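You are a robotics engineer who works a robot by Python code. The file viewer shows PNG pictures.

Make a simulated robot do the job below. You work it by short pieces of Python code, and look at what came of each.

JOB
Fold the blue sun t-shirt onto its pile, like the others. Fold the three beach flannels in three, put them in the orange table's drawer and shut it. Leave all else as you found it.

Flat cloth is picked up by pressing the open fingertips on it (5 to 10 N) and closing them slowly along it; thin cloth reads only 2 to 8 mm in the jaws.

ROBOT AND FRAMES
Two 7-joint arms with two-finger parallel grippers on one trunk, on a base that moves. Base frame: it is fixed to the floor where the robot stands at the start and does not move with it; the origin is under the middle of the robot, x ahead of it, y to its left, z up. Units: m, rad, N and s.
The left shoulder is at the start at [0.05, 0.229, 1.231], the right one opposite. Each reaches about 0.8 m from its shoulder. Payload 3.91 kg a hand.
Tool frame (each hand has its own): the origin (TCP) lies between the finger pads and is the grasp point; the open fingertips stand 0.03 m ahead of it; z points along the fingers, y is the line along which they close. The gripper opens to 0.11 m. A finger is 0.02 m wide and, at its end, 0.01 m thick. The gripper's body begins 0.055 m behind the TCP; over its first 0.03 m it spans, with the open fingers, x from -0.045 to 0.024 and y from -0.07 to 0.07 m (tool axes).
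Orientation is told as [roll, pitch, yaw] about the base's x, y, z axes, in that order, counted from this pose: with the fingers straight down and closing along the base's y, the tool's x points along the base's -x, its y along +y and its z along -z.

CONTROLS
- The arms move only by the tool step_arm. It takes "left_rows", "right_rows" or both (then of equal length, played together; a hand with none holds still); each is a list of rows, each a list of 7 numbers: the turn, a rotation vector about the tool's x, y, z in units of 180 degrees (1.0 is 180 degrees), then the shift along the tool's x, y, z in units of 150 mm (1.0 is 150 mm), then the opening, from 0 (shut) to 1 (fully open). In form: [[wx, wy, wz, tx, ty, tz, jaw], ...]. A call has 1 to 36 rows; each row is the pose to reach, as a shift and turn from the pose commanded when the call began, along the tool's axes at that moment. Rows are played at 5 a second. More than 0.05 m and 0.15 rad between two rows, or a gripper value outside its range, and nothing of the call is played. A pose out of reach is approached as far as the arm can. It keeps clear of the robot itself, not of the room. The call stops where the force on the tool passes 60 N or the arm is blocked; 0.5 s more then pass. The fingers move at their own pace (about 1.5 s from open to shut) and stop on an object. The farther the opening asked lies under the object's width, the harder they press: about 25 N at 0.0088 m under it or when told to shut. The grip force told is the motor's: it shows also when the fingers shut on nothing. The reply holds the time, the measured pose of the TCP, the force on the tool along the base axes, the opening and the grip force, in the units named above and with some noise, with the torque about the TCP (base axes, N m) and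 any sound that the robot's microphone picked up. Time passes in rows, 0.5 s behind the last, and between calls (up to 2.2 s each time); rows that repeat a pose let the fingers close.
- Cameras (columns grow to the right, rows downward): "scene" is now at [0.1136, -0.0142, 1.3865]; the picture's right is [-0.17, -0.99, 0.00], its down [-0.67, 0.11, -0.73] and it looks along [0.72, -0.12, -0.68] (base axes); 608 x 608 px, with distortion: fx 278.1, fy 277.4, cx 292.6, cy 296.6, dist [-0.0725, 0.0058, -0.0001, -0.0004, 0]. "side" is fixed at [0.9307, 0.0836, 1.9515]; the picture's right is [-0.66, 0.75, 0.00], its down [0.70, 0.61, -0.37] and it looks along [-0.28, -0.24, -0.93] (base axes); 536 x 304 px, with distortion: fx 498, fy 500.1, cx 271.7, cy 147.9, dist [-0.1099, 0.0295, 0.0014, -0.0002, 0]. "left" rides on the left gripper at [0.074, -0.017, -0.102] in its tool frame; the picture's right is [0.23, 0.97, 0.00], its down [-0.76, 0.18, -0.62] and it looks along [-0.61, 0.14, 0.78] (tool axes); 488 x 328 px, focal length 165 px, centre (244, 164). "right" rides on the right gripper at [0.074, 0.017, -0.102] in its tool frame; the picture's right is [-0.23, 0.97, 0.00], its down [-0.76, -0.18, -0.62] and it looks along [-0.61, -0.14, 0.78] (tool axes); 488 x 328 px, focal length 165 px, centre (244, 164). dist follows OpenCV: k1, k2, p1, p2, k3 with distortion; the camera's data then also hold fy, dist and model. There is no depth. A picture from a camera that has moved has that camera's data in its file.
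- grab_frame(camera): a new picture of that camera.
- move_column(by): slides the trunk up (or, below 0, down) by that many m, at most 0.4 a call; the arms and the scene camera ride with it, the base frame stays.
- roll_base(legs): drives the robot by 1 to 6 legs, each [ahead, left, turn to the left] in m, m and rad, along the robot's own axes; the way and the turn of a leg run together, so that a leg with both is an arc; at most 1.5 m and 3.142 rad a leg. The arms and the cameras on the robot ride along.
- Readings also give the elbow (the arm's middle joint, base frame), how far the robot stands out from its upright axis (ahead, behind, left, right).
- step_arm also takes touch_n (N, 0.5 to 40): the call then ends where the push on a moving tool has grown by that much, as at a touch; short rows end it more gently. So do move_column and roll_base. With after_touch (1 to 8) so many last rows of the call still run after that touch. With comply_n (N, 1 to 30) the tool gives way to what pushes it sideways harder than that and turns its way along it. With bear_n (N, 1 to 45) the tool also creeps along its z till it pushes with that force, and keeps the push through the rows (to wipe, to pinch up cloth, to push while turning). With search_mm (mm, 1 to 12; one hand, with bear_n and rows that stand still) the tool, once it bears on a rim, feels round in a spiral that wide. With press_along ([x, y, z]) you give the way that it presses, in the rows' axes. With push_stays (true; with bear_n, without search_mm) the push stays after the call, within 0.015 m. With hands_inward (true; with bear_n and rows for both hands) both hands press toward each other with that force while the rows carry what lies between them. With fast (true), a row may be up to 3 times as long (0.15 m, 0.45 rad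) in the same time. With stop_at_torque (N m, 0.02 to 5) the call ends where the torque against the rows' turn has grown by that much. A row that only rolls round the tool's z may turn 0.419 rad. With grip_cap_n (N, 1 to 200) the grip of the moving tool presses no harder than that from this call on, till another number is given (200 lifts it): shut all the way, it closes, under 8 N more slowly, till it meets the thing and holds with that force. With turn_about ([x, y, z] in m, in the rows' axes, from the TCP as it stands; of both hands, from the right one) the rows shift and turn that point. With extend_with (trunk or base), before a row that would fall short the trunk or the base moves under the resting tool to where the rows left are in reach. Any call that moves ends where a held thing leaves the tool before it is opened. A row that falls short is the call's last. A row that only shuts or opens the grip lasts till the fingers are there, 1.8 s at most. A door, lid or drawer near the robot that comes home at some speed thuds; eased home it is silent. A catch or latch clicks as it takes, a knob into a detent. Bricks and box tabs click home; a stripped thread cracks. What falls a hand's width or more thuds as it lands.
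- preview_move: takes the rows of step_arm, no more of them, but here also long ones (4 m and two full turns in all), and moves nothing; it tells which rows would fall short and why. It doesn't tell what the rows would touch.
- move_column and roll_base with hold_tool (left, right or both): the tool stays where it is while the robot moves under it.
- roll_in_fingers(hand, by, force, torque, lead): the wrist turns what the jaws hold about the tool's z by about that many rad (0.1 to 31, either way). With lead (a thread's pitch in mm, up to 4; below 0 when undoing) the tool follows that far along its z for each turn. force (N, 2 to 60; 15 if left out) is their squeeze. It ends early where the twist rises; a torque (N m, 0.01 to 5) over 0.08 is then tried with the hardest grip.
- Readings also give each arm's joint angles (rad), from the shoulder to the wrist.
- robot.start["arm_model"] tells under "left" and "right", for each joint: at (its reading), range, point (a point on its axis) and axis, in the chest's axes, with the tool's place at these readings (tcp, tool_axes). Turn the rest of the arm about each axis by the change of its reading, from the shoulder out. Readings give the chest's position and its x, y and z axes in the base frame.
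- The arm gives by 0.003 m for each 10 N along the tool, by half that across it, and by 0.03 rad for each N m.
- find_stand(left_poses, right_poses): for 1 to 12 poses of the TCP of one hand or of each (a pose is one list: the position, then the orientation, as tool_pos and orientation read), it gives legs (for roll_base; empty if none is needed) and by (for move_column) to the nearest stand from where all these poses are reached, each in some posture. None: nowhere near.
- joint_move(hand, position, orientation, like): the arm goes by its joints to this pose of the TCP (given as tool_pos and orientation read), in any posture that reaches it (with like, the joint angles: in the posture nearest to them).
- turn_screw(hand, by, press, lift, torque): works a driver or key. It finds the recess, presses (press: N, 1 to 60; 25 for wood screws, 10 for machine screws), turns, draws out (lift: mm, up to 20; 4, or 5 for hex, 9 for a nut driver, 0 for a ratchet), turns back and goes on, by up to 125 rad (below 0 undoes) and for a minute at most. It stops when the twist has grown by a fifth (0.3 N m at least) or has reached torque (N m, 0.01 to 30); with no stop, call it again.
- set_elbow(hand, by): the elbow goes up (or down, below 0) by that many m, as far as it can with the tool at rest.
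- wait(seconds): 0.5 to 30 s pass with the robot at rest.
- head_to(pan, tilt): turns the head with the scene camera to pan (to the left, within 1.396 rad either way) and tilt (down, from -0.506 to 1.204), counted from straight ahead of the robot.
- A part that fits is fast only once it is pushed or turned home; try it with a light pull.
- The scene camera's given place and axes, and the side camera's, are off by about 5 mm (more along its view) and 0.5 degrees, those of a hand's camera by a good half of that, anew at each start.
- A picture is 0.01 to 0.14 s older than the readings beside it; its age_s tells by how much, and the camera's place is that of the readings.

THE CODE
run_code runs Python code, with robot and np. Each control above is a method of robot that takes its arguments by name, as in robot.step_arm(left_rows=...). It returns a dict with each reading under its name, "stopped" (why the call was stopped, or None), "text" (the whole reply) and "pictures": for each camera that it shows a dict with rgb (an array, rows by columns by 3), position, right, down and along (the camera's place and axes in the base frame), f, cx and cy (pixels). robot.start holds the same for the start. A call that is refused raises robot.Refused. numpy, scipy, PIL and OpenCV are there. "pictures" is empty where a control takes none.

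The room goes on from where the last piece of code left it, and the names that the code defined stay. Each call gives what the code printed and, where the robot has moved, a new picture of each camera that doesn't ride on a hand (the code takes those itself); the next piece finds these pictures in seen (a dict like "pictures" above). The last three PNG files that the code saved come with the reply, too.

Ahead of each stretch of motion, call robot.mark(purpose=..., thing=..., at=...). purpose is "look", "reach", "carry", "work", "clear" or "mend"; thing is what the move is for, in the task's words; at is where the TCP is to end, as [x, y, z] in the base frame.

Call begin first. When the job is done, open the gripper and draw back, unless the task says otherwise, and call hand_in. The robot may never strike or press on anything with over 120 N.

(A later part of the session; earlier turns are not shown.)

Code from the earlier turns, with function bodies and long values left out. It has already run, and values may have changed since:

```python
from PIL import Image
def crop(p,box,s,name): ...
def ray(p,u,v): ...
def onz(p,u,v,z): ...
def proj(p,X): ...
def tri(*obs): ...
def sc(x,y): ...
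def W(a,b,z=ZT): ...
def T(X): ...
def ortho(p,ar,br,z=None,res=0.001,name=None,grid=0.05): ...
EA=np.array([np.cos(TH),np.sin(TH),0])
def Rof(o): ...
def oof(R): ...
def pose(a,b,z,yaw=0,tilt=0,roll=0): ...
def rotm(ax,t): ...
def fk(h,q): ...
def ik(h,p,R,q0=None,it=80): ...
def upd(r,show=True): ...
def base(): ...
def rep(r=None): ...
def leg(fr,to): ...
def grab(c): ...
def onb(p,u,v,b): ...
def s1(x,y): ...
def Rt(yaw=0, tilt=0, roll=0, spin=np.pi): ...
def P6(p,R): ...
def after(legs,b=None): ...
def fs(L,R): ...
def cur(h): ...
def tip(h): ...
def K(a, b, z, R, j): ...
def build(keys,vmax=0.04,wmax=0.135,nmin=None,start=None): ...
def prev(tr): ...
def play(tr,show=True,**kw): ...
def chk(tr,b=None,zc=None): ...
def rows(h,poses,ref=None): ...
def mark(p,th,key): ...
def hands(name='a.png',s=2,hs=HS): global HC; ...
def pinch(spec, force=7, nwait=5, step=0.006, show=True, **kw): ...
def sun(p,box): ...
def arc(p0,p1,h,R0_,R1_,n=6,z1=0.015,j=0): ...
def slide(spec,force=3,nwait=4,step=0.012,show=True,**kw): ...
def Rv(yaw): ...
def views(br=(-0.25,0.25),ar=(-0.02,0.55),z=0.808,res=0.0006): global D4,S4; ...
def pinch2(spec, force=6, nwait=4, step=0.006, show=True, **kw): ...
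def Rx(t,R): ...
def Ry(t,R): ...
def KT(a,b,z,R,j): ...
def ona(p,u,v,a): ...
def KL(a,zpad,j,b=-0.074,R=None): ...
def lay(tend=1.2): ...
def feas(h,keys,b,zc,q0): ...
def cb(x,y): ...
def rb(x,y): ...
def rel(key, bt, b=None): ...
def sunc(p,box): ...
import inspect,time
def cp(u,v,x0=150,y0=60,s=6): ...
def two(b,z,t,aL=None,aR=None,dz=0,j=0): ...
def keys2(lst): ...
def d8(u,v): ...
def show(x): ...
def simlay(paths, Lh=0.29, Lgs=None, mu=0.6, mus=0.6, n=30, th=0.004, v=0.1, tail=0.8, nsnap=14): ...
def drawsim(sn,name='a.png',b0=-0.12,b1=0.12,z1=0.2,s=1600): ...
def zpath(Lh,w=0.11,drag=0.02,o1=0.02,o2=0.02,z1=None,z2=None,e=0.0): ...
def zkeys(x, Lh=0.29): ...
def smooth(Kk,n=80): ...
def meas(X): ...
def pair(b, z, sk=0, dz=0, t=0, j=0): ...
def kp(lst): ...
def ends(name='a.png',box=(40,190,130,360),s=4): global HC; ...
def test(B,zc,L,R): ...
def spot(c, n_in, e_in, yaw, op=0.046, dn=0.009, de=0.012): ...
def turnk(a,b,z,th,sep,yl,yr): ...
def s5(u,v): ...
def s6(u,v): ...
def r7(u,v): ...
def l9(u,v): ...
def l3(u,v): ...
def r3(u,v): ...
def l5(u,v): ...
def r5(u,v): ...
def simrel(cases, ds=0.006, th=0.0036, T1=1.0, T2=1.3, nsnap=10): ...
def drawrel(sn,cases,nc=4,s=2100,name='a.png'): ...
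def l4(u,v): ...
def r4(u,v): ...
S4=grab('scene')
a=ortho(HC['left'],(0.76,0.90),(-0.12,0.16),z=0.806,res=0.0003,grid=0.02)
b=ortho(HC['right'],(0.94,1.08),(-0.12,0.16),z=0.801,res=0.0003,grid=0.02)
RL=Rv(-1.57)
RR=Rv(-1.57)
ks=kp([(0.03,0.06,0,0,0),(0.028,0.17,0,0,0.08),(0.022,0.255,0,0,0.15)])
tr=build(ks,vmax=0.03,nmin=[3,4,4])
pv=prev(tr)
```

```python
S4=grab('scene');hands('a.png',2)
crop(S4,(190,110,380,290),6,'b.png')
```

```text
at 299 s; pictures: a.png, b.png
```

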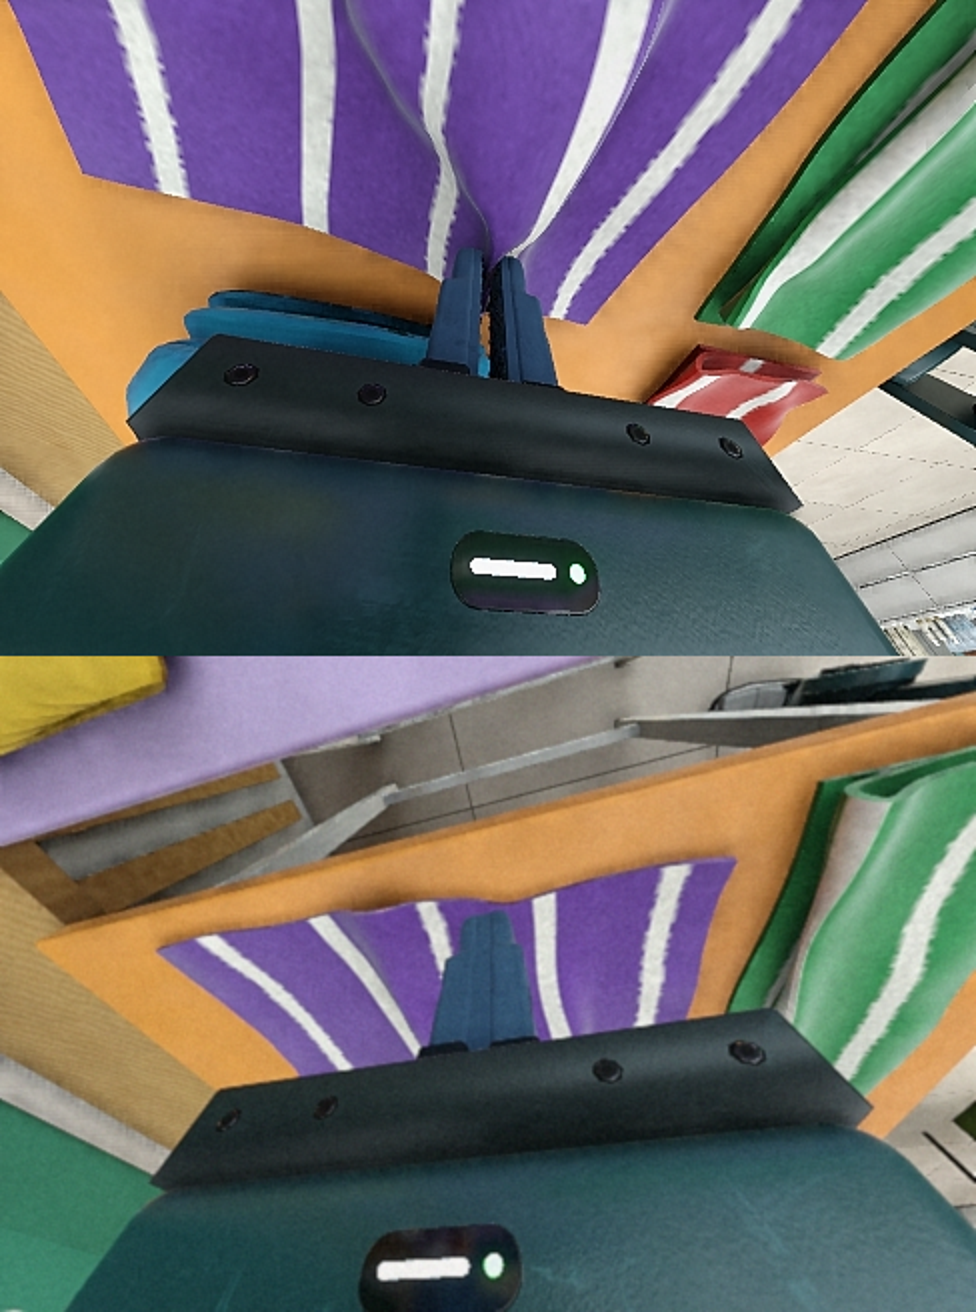

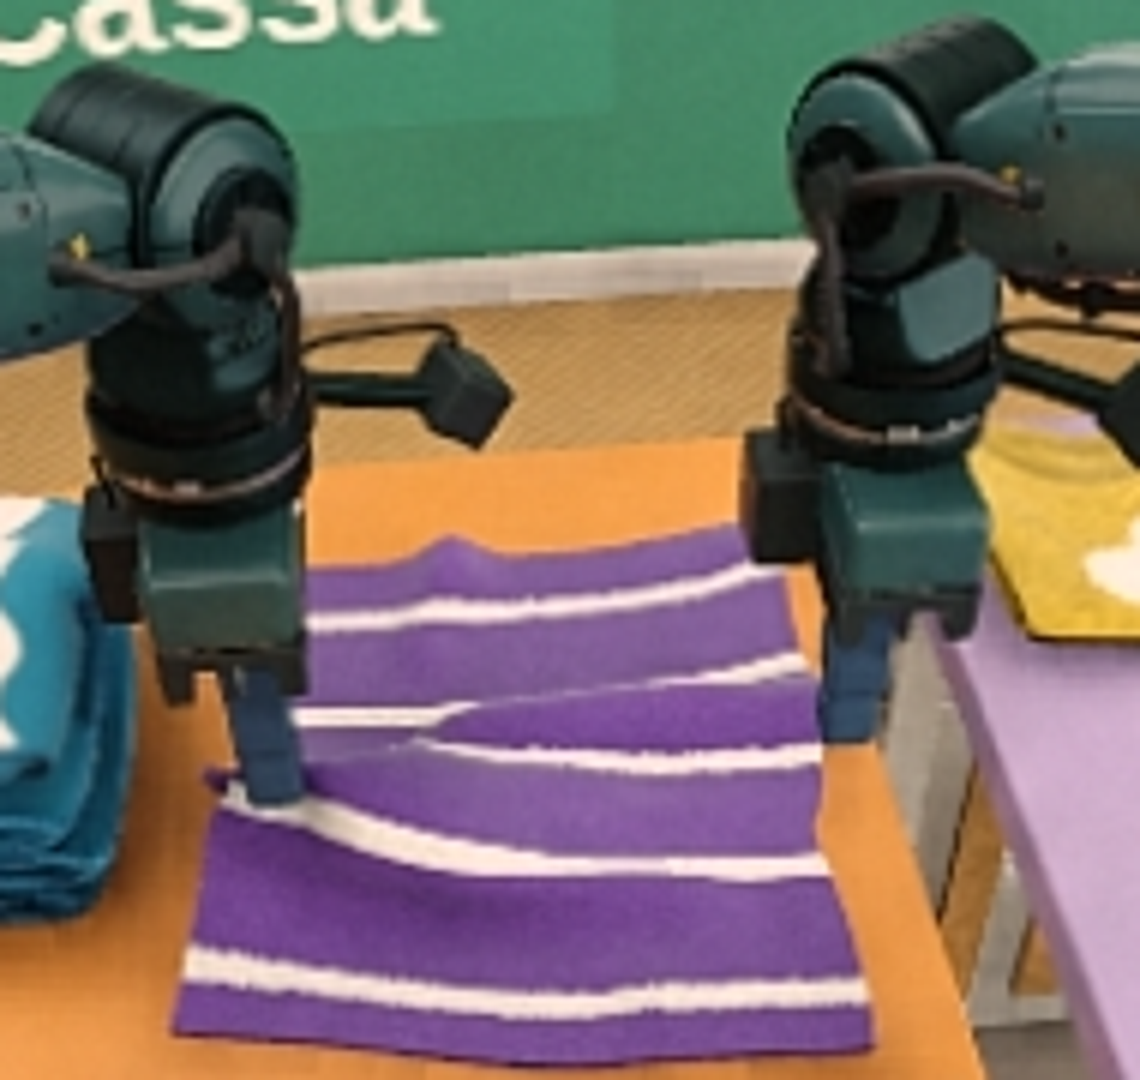

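```python
ortho(HC['right'],(0.92,1.08),(-0.12,0.16),z=0.802,res=0.0003,grid=0.02,name='a.png')
ortho(S4,(0.76,1.08),(-0.12,0.28),z=0.806,res=0.0004,name='b.png',grid=0.02)
crop(HC['left'],(200,80,300,170),10,'c.png')
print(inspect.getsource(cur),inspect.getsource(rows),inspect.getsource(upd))
```

```text
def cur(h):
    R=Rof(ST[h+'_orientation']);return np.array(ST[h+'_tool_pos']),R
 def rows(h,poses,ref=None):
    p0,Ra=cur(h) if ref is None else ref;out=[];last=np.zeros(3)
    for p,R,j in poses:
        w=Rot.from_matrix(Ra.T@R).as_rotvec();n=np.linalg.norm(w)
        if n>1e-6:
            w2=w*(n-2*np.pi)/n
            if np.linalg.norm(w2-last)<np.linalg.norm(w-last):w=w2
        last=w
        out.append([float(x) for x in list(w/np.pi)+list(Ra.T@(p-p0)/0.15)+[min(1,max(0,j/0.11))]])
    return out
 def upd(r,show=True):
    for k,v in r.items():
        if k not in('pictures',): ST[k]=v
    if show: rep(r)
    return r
at 299 s; pictures: a.png, b.png, c.png
```

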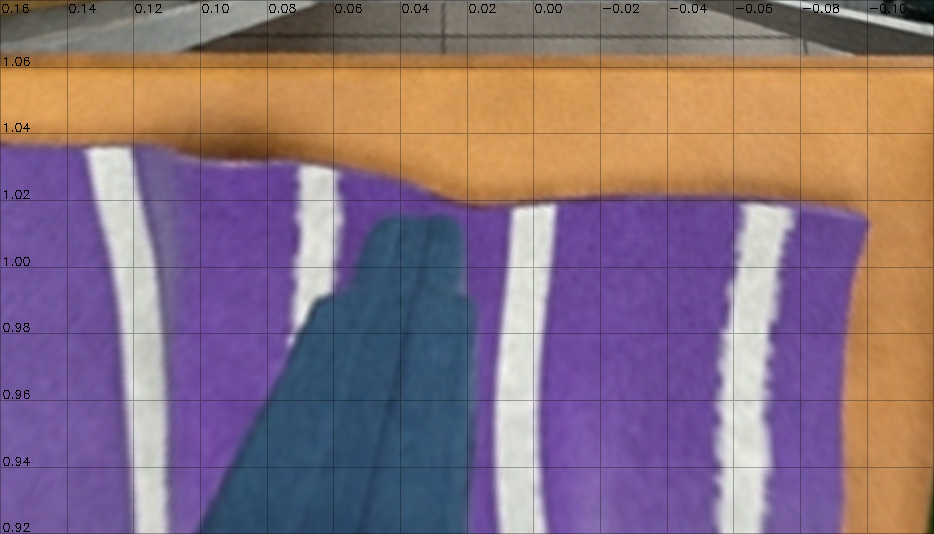

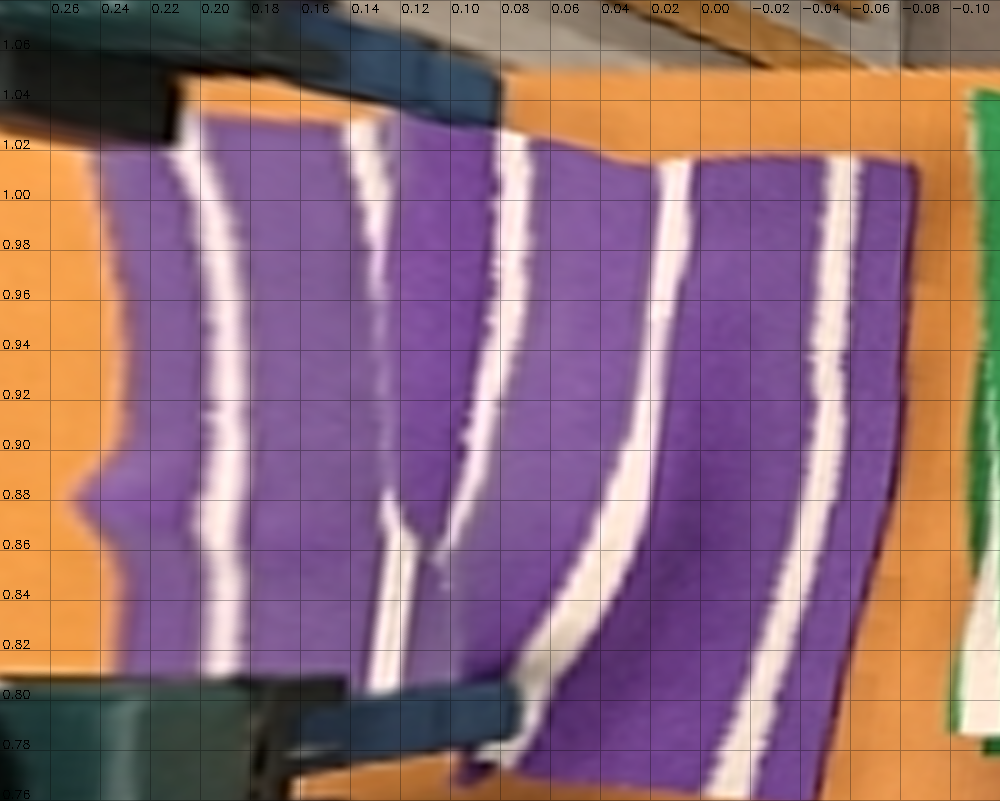

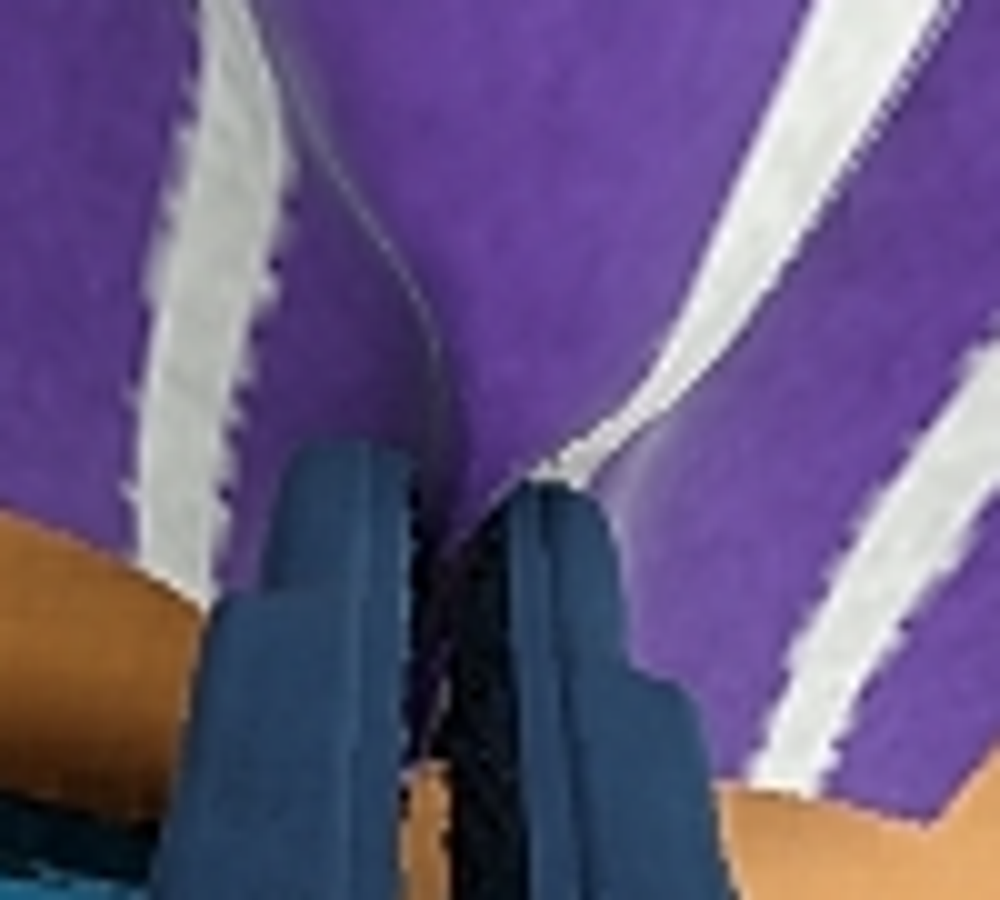

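```python
k=K(0.998,0.017,0.008,RR,0.05)
mark('mend','purple beach flannel',k)
tr=build({'right':[K(1.004,0.02,0.025,RR,0.045),k]},vmax=0.02,nmin=[4,2]);play(tr,show=False)
r=pinch2({'right':([0,0,-0.010],0.05,[0,0.010])},force=8,nwait=3)
ends(box=(60,190,150,340),s=5)
```

```text
t 304.1 stopped None base [ 0.864 -0.557  1.567] chest z 1.1498
  left [0.8134 0.0289 0.8789] F [-0.4, 0.3, -0.4] w 0.0065 g 3.3 q [ 1.51  0.1  -1.78  0.87 -1.48  1.38 -0.8 ]
  right [0.9971 0.0266 0.8285] F [-0.8, -2.3, 7.9] w 0.0061 g 18.7 q [ 1.48  0.28 -1.9   0.97 -1.43  1.23  2.25]
  > right joints allow a turn about the tool's z of: [0.698, -5.236] | stops so far: 1
right tip [0.997  0.0265 0.7985]
at 304 s; pictures: scene, side, a.png
```

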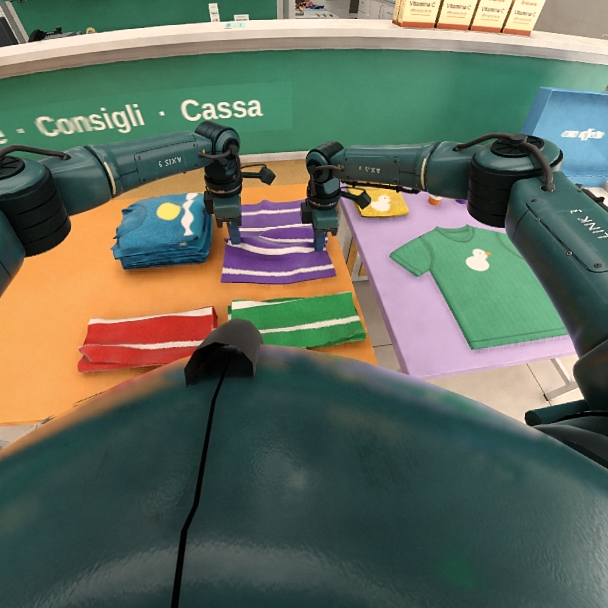

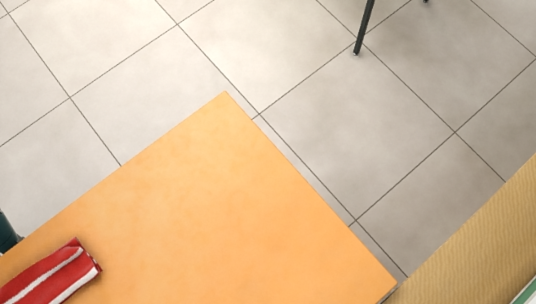

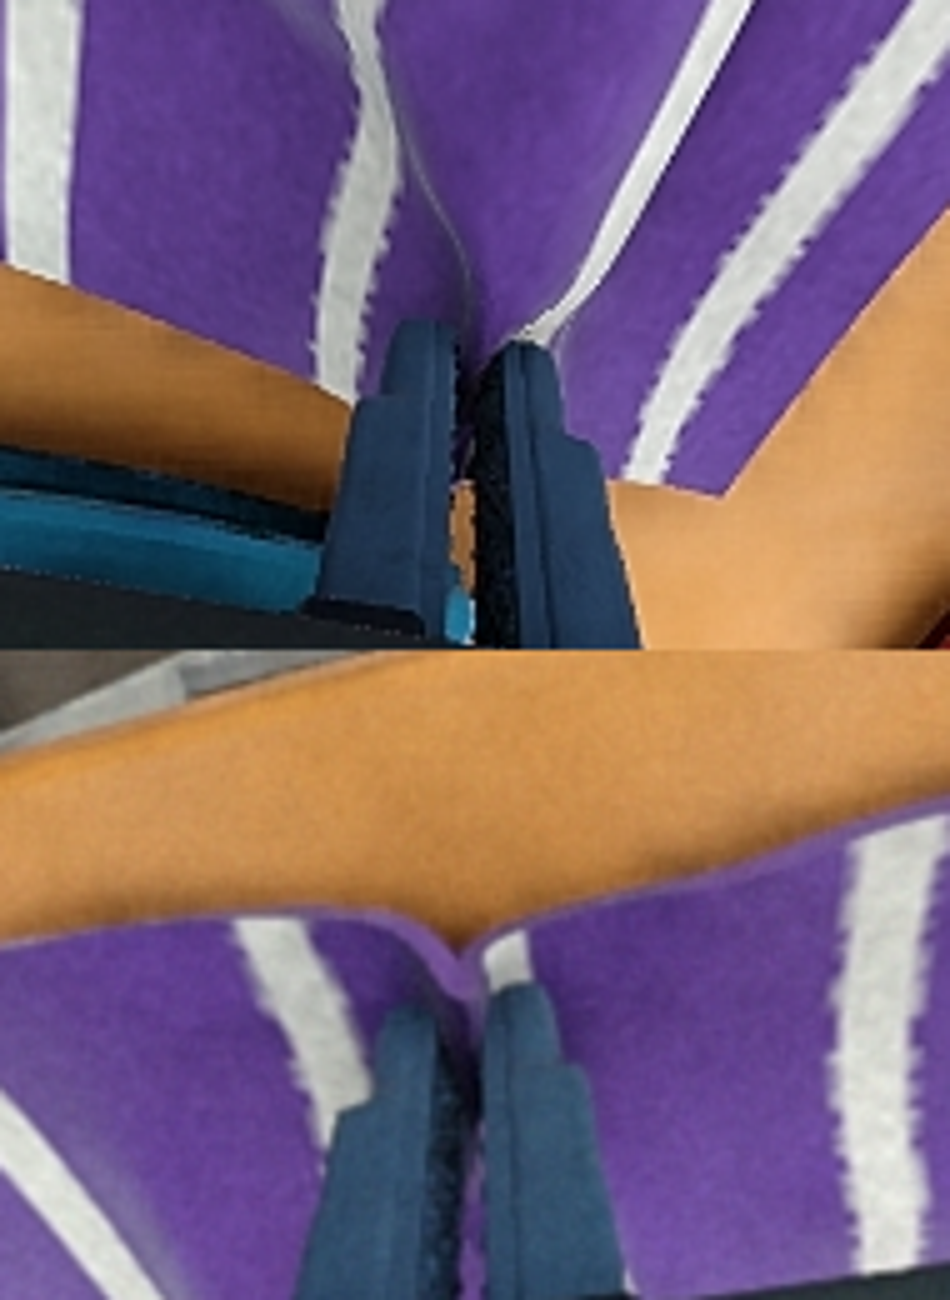

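```python
ks={'left':[KT(0.815,0.029,0.07,RL,0),KT(0.817,0.027,0.17,Rx(0.08,RL),0),KT(0.818,0.022,0.254,Rx(0.15,RL),0)],
    'right':[KT(1.002,0.028,0.055,RR,0),KT(1.008,0.027,0.166,Rx(0.08,RR),0),KT(1.012,0.022,0.252,Rx(0.15,RR),0)]}
tr=build(ks,vmax=0.028,nmin=[3,4,4]);chk(tr)
mark('work','purple beach flannel',ks['left'][-1]);r=play(tr)
```

```text
left err 0.0001 at 2 wrist dist 0.542 0.57 
  qmin [ 1.52  0.1  -1.77  0.87 -1.47  1.38 -0.8 ] qmax [ 1.87  0.19 -1.66  1.09 -1.41  1.58 -0.68]
right err 0.0 at 4 wrist dist 0.518 0.555 
  qmin [ 1.51  0.29 -1.89  1.   -1.43  1.26  2.26] qmax [ 1.94  0.44 -1.78  1.25 -1.35  1.52  2.35]
t 306.8 stopped None base [ 0.864 -0.557  1.567] chest z 1.1498
  left [0.8183 0.0179 1.088 ] F [-0.3, 0.5, -0.5] w 0.0061 g 3.7 q [ 1.86  0.2  -1.65  1.1  -1.42  1.59 -0.67]
  right [1.0123 0.0171 1.0819] F [-0.6, 0.2, -0.7] w 0.0051 g 16.4 q [ 1.92  0.45 -1.76  1.27 -1.37  1.53  2.36]
  > left joints allow a turn about the tool's z of: [2.269, -3.665] | right joints allow a turn about the tool's z of: [0.698, -5.236] | stops so far: 1
at 307 s; pictures: scene, side
```

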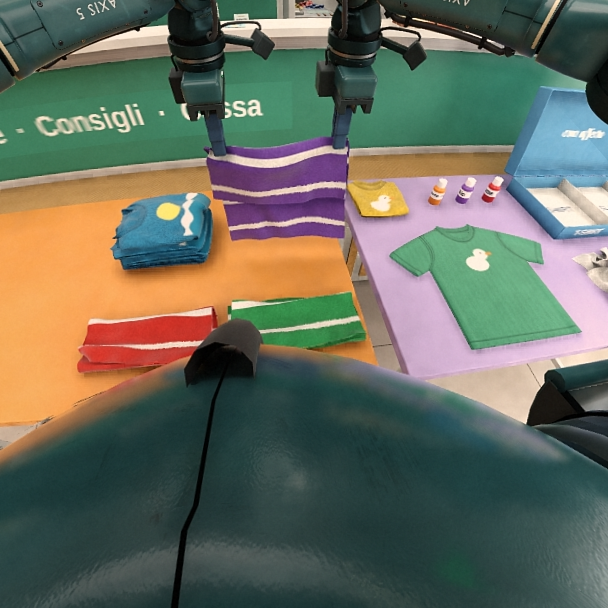

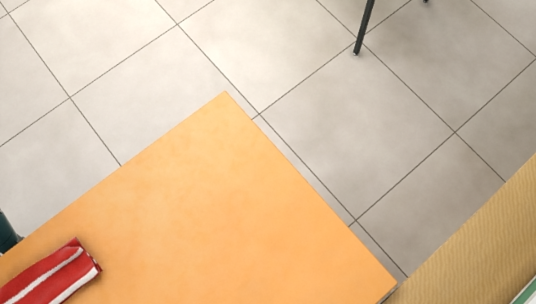

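```python
S4=grab('scene');ends(box=(20,170,170,330),s=5)
crop(S4,(190,110,380,260),6,'b.png')
```

```text
at 309 s; pictures: a.png, b.png
```

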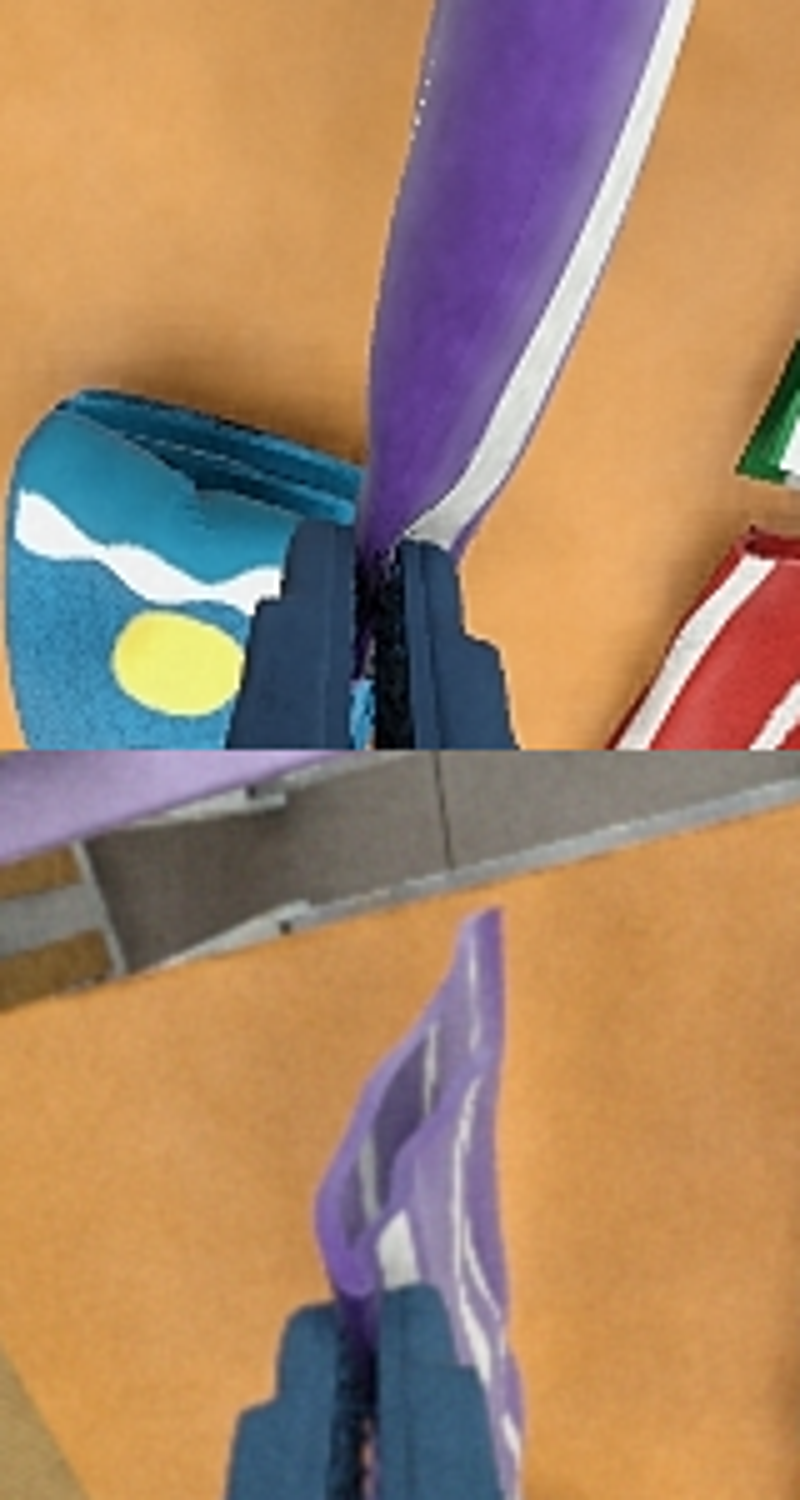

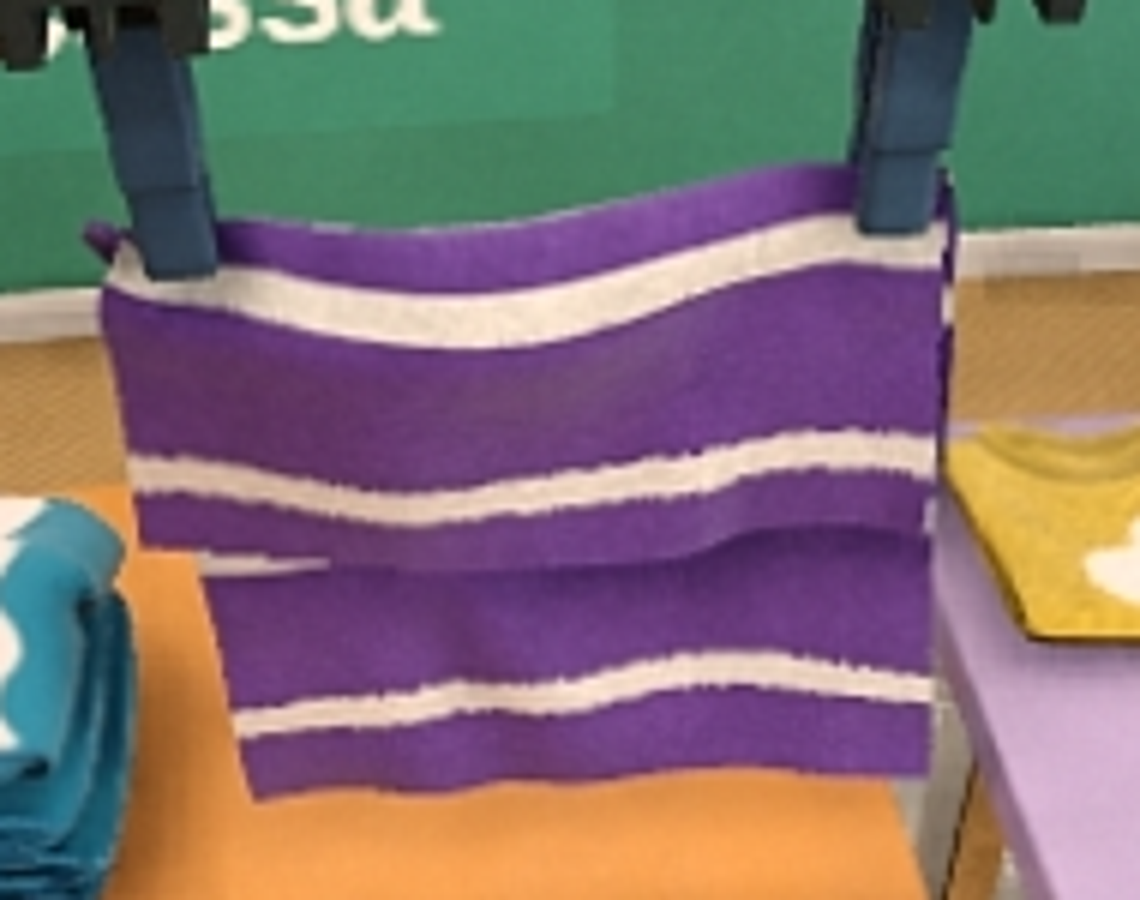

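```python
def s6(u,v): return (S4,190+u/6,110+v/6)
x=tri(s6(927,775),(HC['right'],170+495/5,20+(908-750)/5));print('BR',T(x[0]).round(4),x[1])
x=tri(s6(925,535),(HC['right'],170+470/5,20+(1075-750)/5));print('CR',T(x[0]).round(4),x[1])
for b in (0.0,0.015,0.03,0.045):
    print(b,[onb(*s6(*uv),b)[[0,2]].round(3).tolist() for uv in [(255,801),(235,727),(200,565),(142,549),(105,280),(180,278),(927,775),(890,235)]])
print(tip('left'),tip('right'))
```

```text
BR [1.0521 0.0015 0.8549] [0.003, 0.003]
CR [1.0331 0.0055 0.9612] [0.0005, 0.0005]
0.0 [[0.8, 0.874], [0.799, 0.909], [0.8, 0.974], [0.784, 0.982], [0.792, 1.067], [0.812, 1.066], [1.048, 0.858], [1.007, 1.065]]
0.015 [[0.798, 0.86], [0.797, 0.896], [0.798, 0.964], [0.781, 0.972], [0.79, 1.059], [0.81, 1.058], [1.054, 0.844], [1.012, 1.058]]
0.03 [[0.795, 0.847], [0.794, 0.883], [0.795, 0.953], [0.778, 0.962], [0.787, 1.052], [0.808, 1.051], [1.06, 0.829], [1.016, 1.05]]
0.045 [[0.793, 0.833], [0.792, 0.871], [0.793, 0.943], [0.775, 0.951], [0.784, 1.045], [0.806, 1.043], [1.066, 0.815], [1.021, 1.043]]
[0.81834455 0.02230315 1.05832355] [1.01244776 0.02162722 1.05224626]
at 309 s; pictures: none, as the robot has not moved
```

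```python
def pr(b,z,t,da=0,sk=0,dz=0,j=0):
    a=pair(b,z,sk,dz,t,j);return tuple((k[0]+da*EA,k[1],k[2]) for k in a)
def kq(lst):
    ks=[pr(*x) for x in lst];return {'left':[k[0] for k in ks],'right':[k[1] for k in ks]}
AL,AR=0.814,1.011;Lh=0.203;bf=0.02
ks=kq([(0.046,Lh+0.018,0.17,-0.010,0,0.003),(0.040,Lh-0.005,0.15,-0.012,0,0.003),(0.0,Lh-0.026,0.08,-0.009,0,0.003),(bf-0.098,0.120,0.0,0,0,0.003)])
tr=build(ks,vmax=0.02,nmin=[3,2,3,5]);chk(tr);pv=prev(tr)
if 'every row' in pv['text']:
    mark('work','purple beach flannel',ks['left'][-1]);r=play(tr)
    ends(box=(10,190,130,380),s=4)
    S4=grab('scene');crop(S4,(200,190,400,340),6,'b.png')
```

```text
left err 0.0002 at 2 wrist dist 0.464 0.551 
  qmin [ 1.68  0.19 -1.74  1.03 -1.48  1.45 -0.74] qmax [ 1.84  0.36 -1.66  1.55 -1.44  1.57 -0.39]
right err 0.0002 at 2 wrist dist 0.438 0.531 
  qmin [ 1.76  0.38 -1.86  1.17 -1.44  1.37  2.32] qmax [ 1.89  0.6  -1.77  1.68 -1.39  1.51  2.61]
13 rows: every row is in reach
t 312.0 stopped None base [ 0.864 -0.557  1.567] chest z 1.1497
  left [ 0.8137 -0.0771  0.9538] F [0.0, 0.3, -0.3] w 0.0061 g 3.4 q [ 1.69  0.36 -1.75  1.56 -1.46  1.44 -0.38]
  right [ 1.0111 -0.0784  0.9468] F [-0.1, 0.1, -0.5] w 0.0051 g 16.0 q [ 1.77  0.6  -1.87  1.68 -1.43  1.36  2.61]
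  > left joints allow a turn about the tool's z of: [2.618, -3.665] | right joints allow a turn about the tool's z of: [0.349, -5.585] | stops so far: 1
at 313 s; pictures: scene, side, a.png, b.png
```

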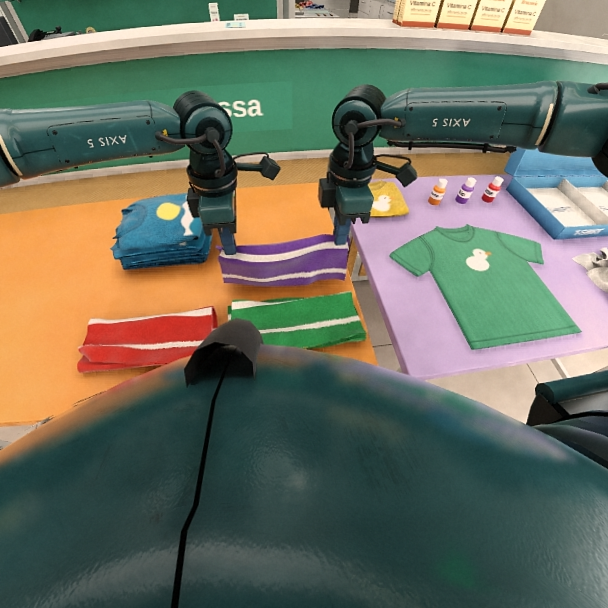

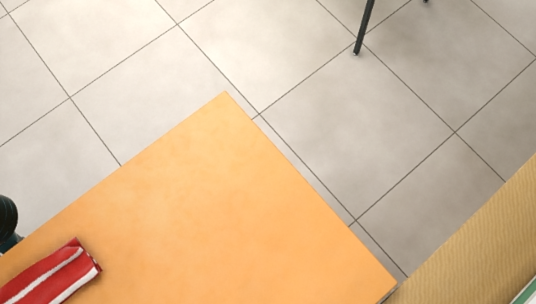

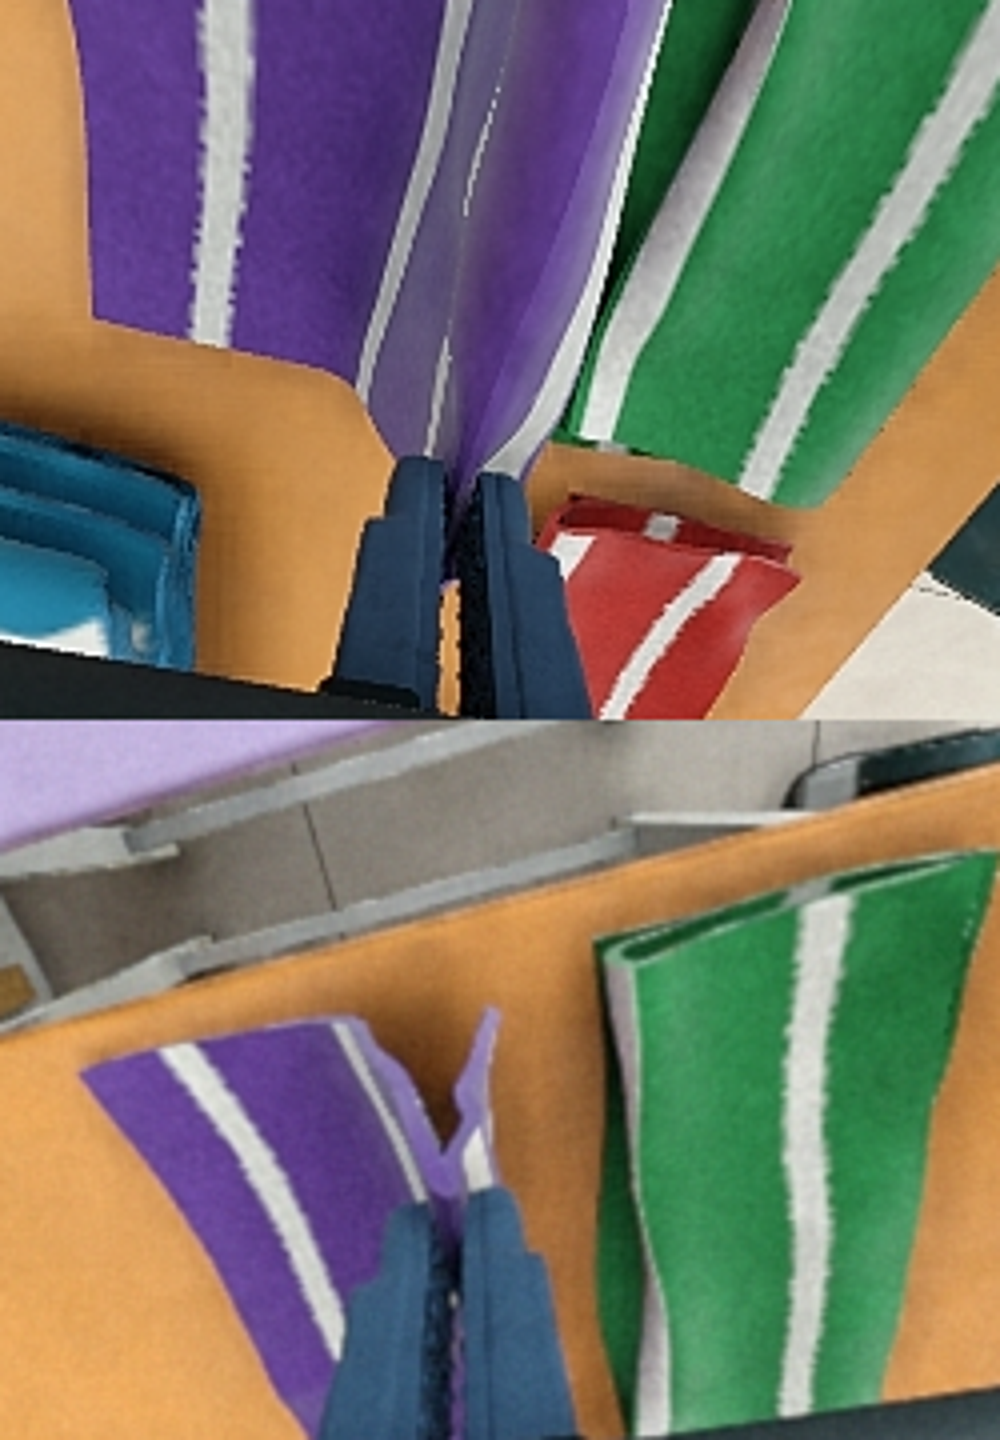

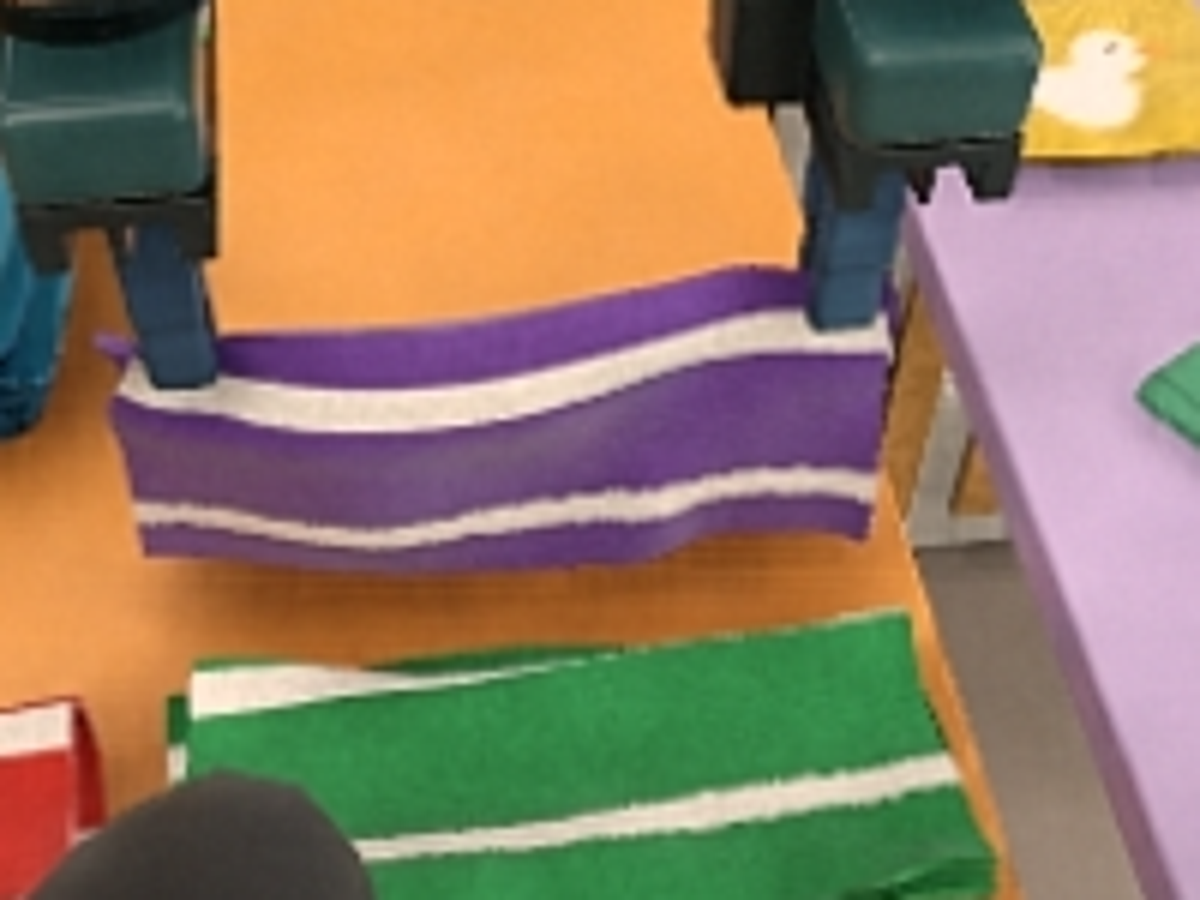

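```python
fL=T(onz(HC['left'],130+93/4,10+318/4,0.806));fR=T(onz(HC['right'],130+79/4,10+(1074-720)/4,0.802));print(fL,fR)
print('s4 R',T(onz(HC['right'],130+345/4,10+(1022-720)/4,0.81)),'s4 L',T(onz(HC['left'],130+362/4,10+400/4,0.815)))
bf=(fL[1]+fR[1])/2;sk=fR[1]-fL[1];da=(fL[0]+fR[0])/2-(AL+AR)/2+0.001
print(bf,sk,da)
da=float(np.clip(da,-0.002,0.008))
ks=kq([(bf-0.092,0.100,0,da/2,sk,0.002),(bf-0.066,0.058,-0.08,da,sk,0.002),(bf-0.036,0.030,-0.14,da,sk,0.001),(bf-0.021,0.019,-0.14,da,sk,0)])
tr=build(ks,vmax=0.02,nmin=[2,3,3,2]);chk(tr);pv=prev(tr)
```

```text
[0.79558079 0.05182807 0.806     ] [1.04316494 0.05465191 0.802     ]
s4 R [ 1.03955124 -0.04629244  0.81      ] s4 L [ 0.79191009 -0.04585006  0.815     ]
0.05323999040488937 0.0028238372817062443 0.007872866161905412
left err 0.0001 at 9 wrist dist 0.477 0.607 
  qmin [ 1.42 -0.13 -1.77  0.37 -1.47  1.42 -1.07] qmax [ 1.68  0.33 -1.76  1.48 -1.39  1.49 -0.43]
right err 0.0 at 8 wrist dist 0.453 0.588 
  qmin [ 1.47  0.19 -1.88  0.69 -1.43  1.35  2.04] qmax [ 1.75  0.58 -1.87  1.61 -1.32  1.42  2.56]
11 rows: every row is in reach
at 314 s; pictures: scene, side
```

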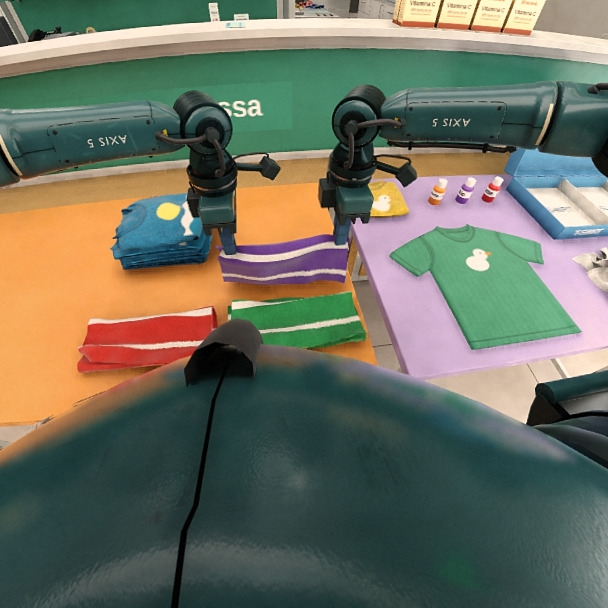

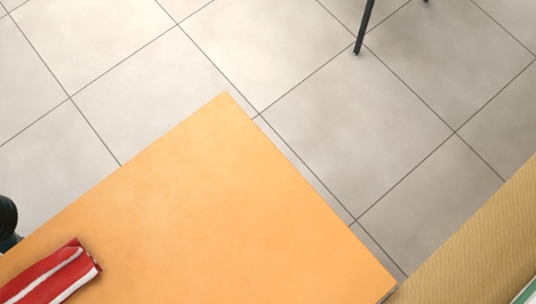

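```python
bf=0.024
ks=kq([(-0.107,0.125,0,0.002,sk,0.002),(bf-0.094,0.102,0,da*0.7,sk,0.002),(bf-0.066,0.058,-0.1,da,sk,0.002),(bf-0.040,0.033,-0.2,da,sk,0.001)])
tr=build(ks,vmax=0.02,nmin=[3,3,3,3]);chk(tr)
mark('work','purple beach flannel',ks['left'][-1]);r=play(tr)
ends(box=(40,190,130,400),s=4)
S4=grab('scene');crop(S4,(200,190,400,340),6,'b.png')
```

```text
left err 0.0002 at 3 wrist dist 0.436 0.572 
  qmin [ 1.48  0.08 -1.78  0.85 -1.48  1.41 -0.81] qmax [ 1.71  0.39 -1.75  1.68 -1.37  1.5  -0.29]
right err 0.0002 at 0 wrist dist 0.41 0.551 
  qmin [ 1.53  0.34 -1.9   1.02 -1.45  1.34  2.21] qmax [ 1.79  0.65 -1.88  1.8  -1.31  1.43  2.68]
t 316.5 stopped None base [ 0.864 -0.557  1.567] chest z 1.1497
  left [ 0.8224 -0.0118  0.8655] F [0.0, 0.1, -0.1] w 0.0061 g 3.8 q [ 1.47  0.09 -1.76  0.88 -1.38  1.5  -0.79]
  right [ 1.0188 -0.0074  0.8613] F [-0.1, 0.2, -0.1] w 0.0051 g 16.4 q [ 1.52  0.35 -1.87  1.04 -1.32  1.44  2.21]
  > left joints allow a turn about the tool's z of: [2.094, -3.84] | right joints allow a turn about the tool's z of: [0.873, -5.236] | stops so far: 1
at 317 s; pictures: scene, side, a.png, b.png
```

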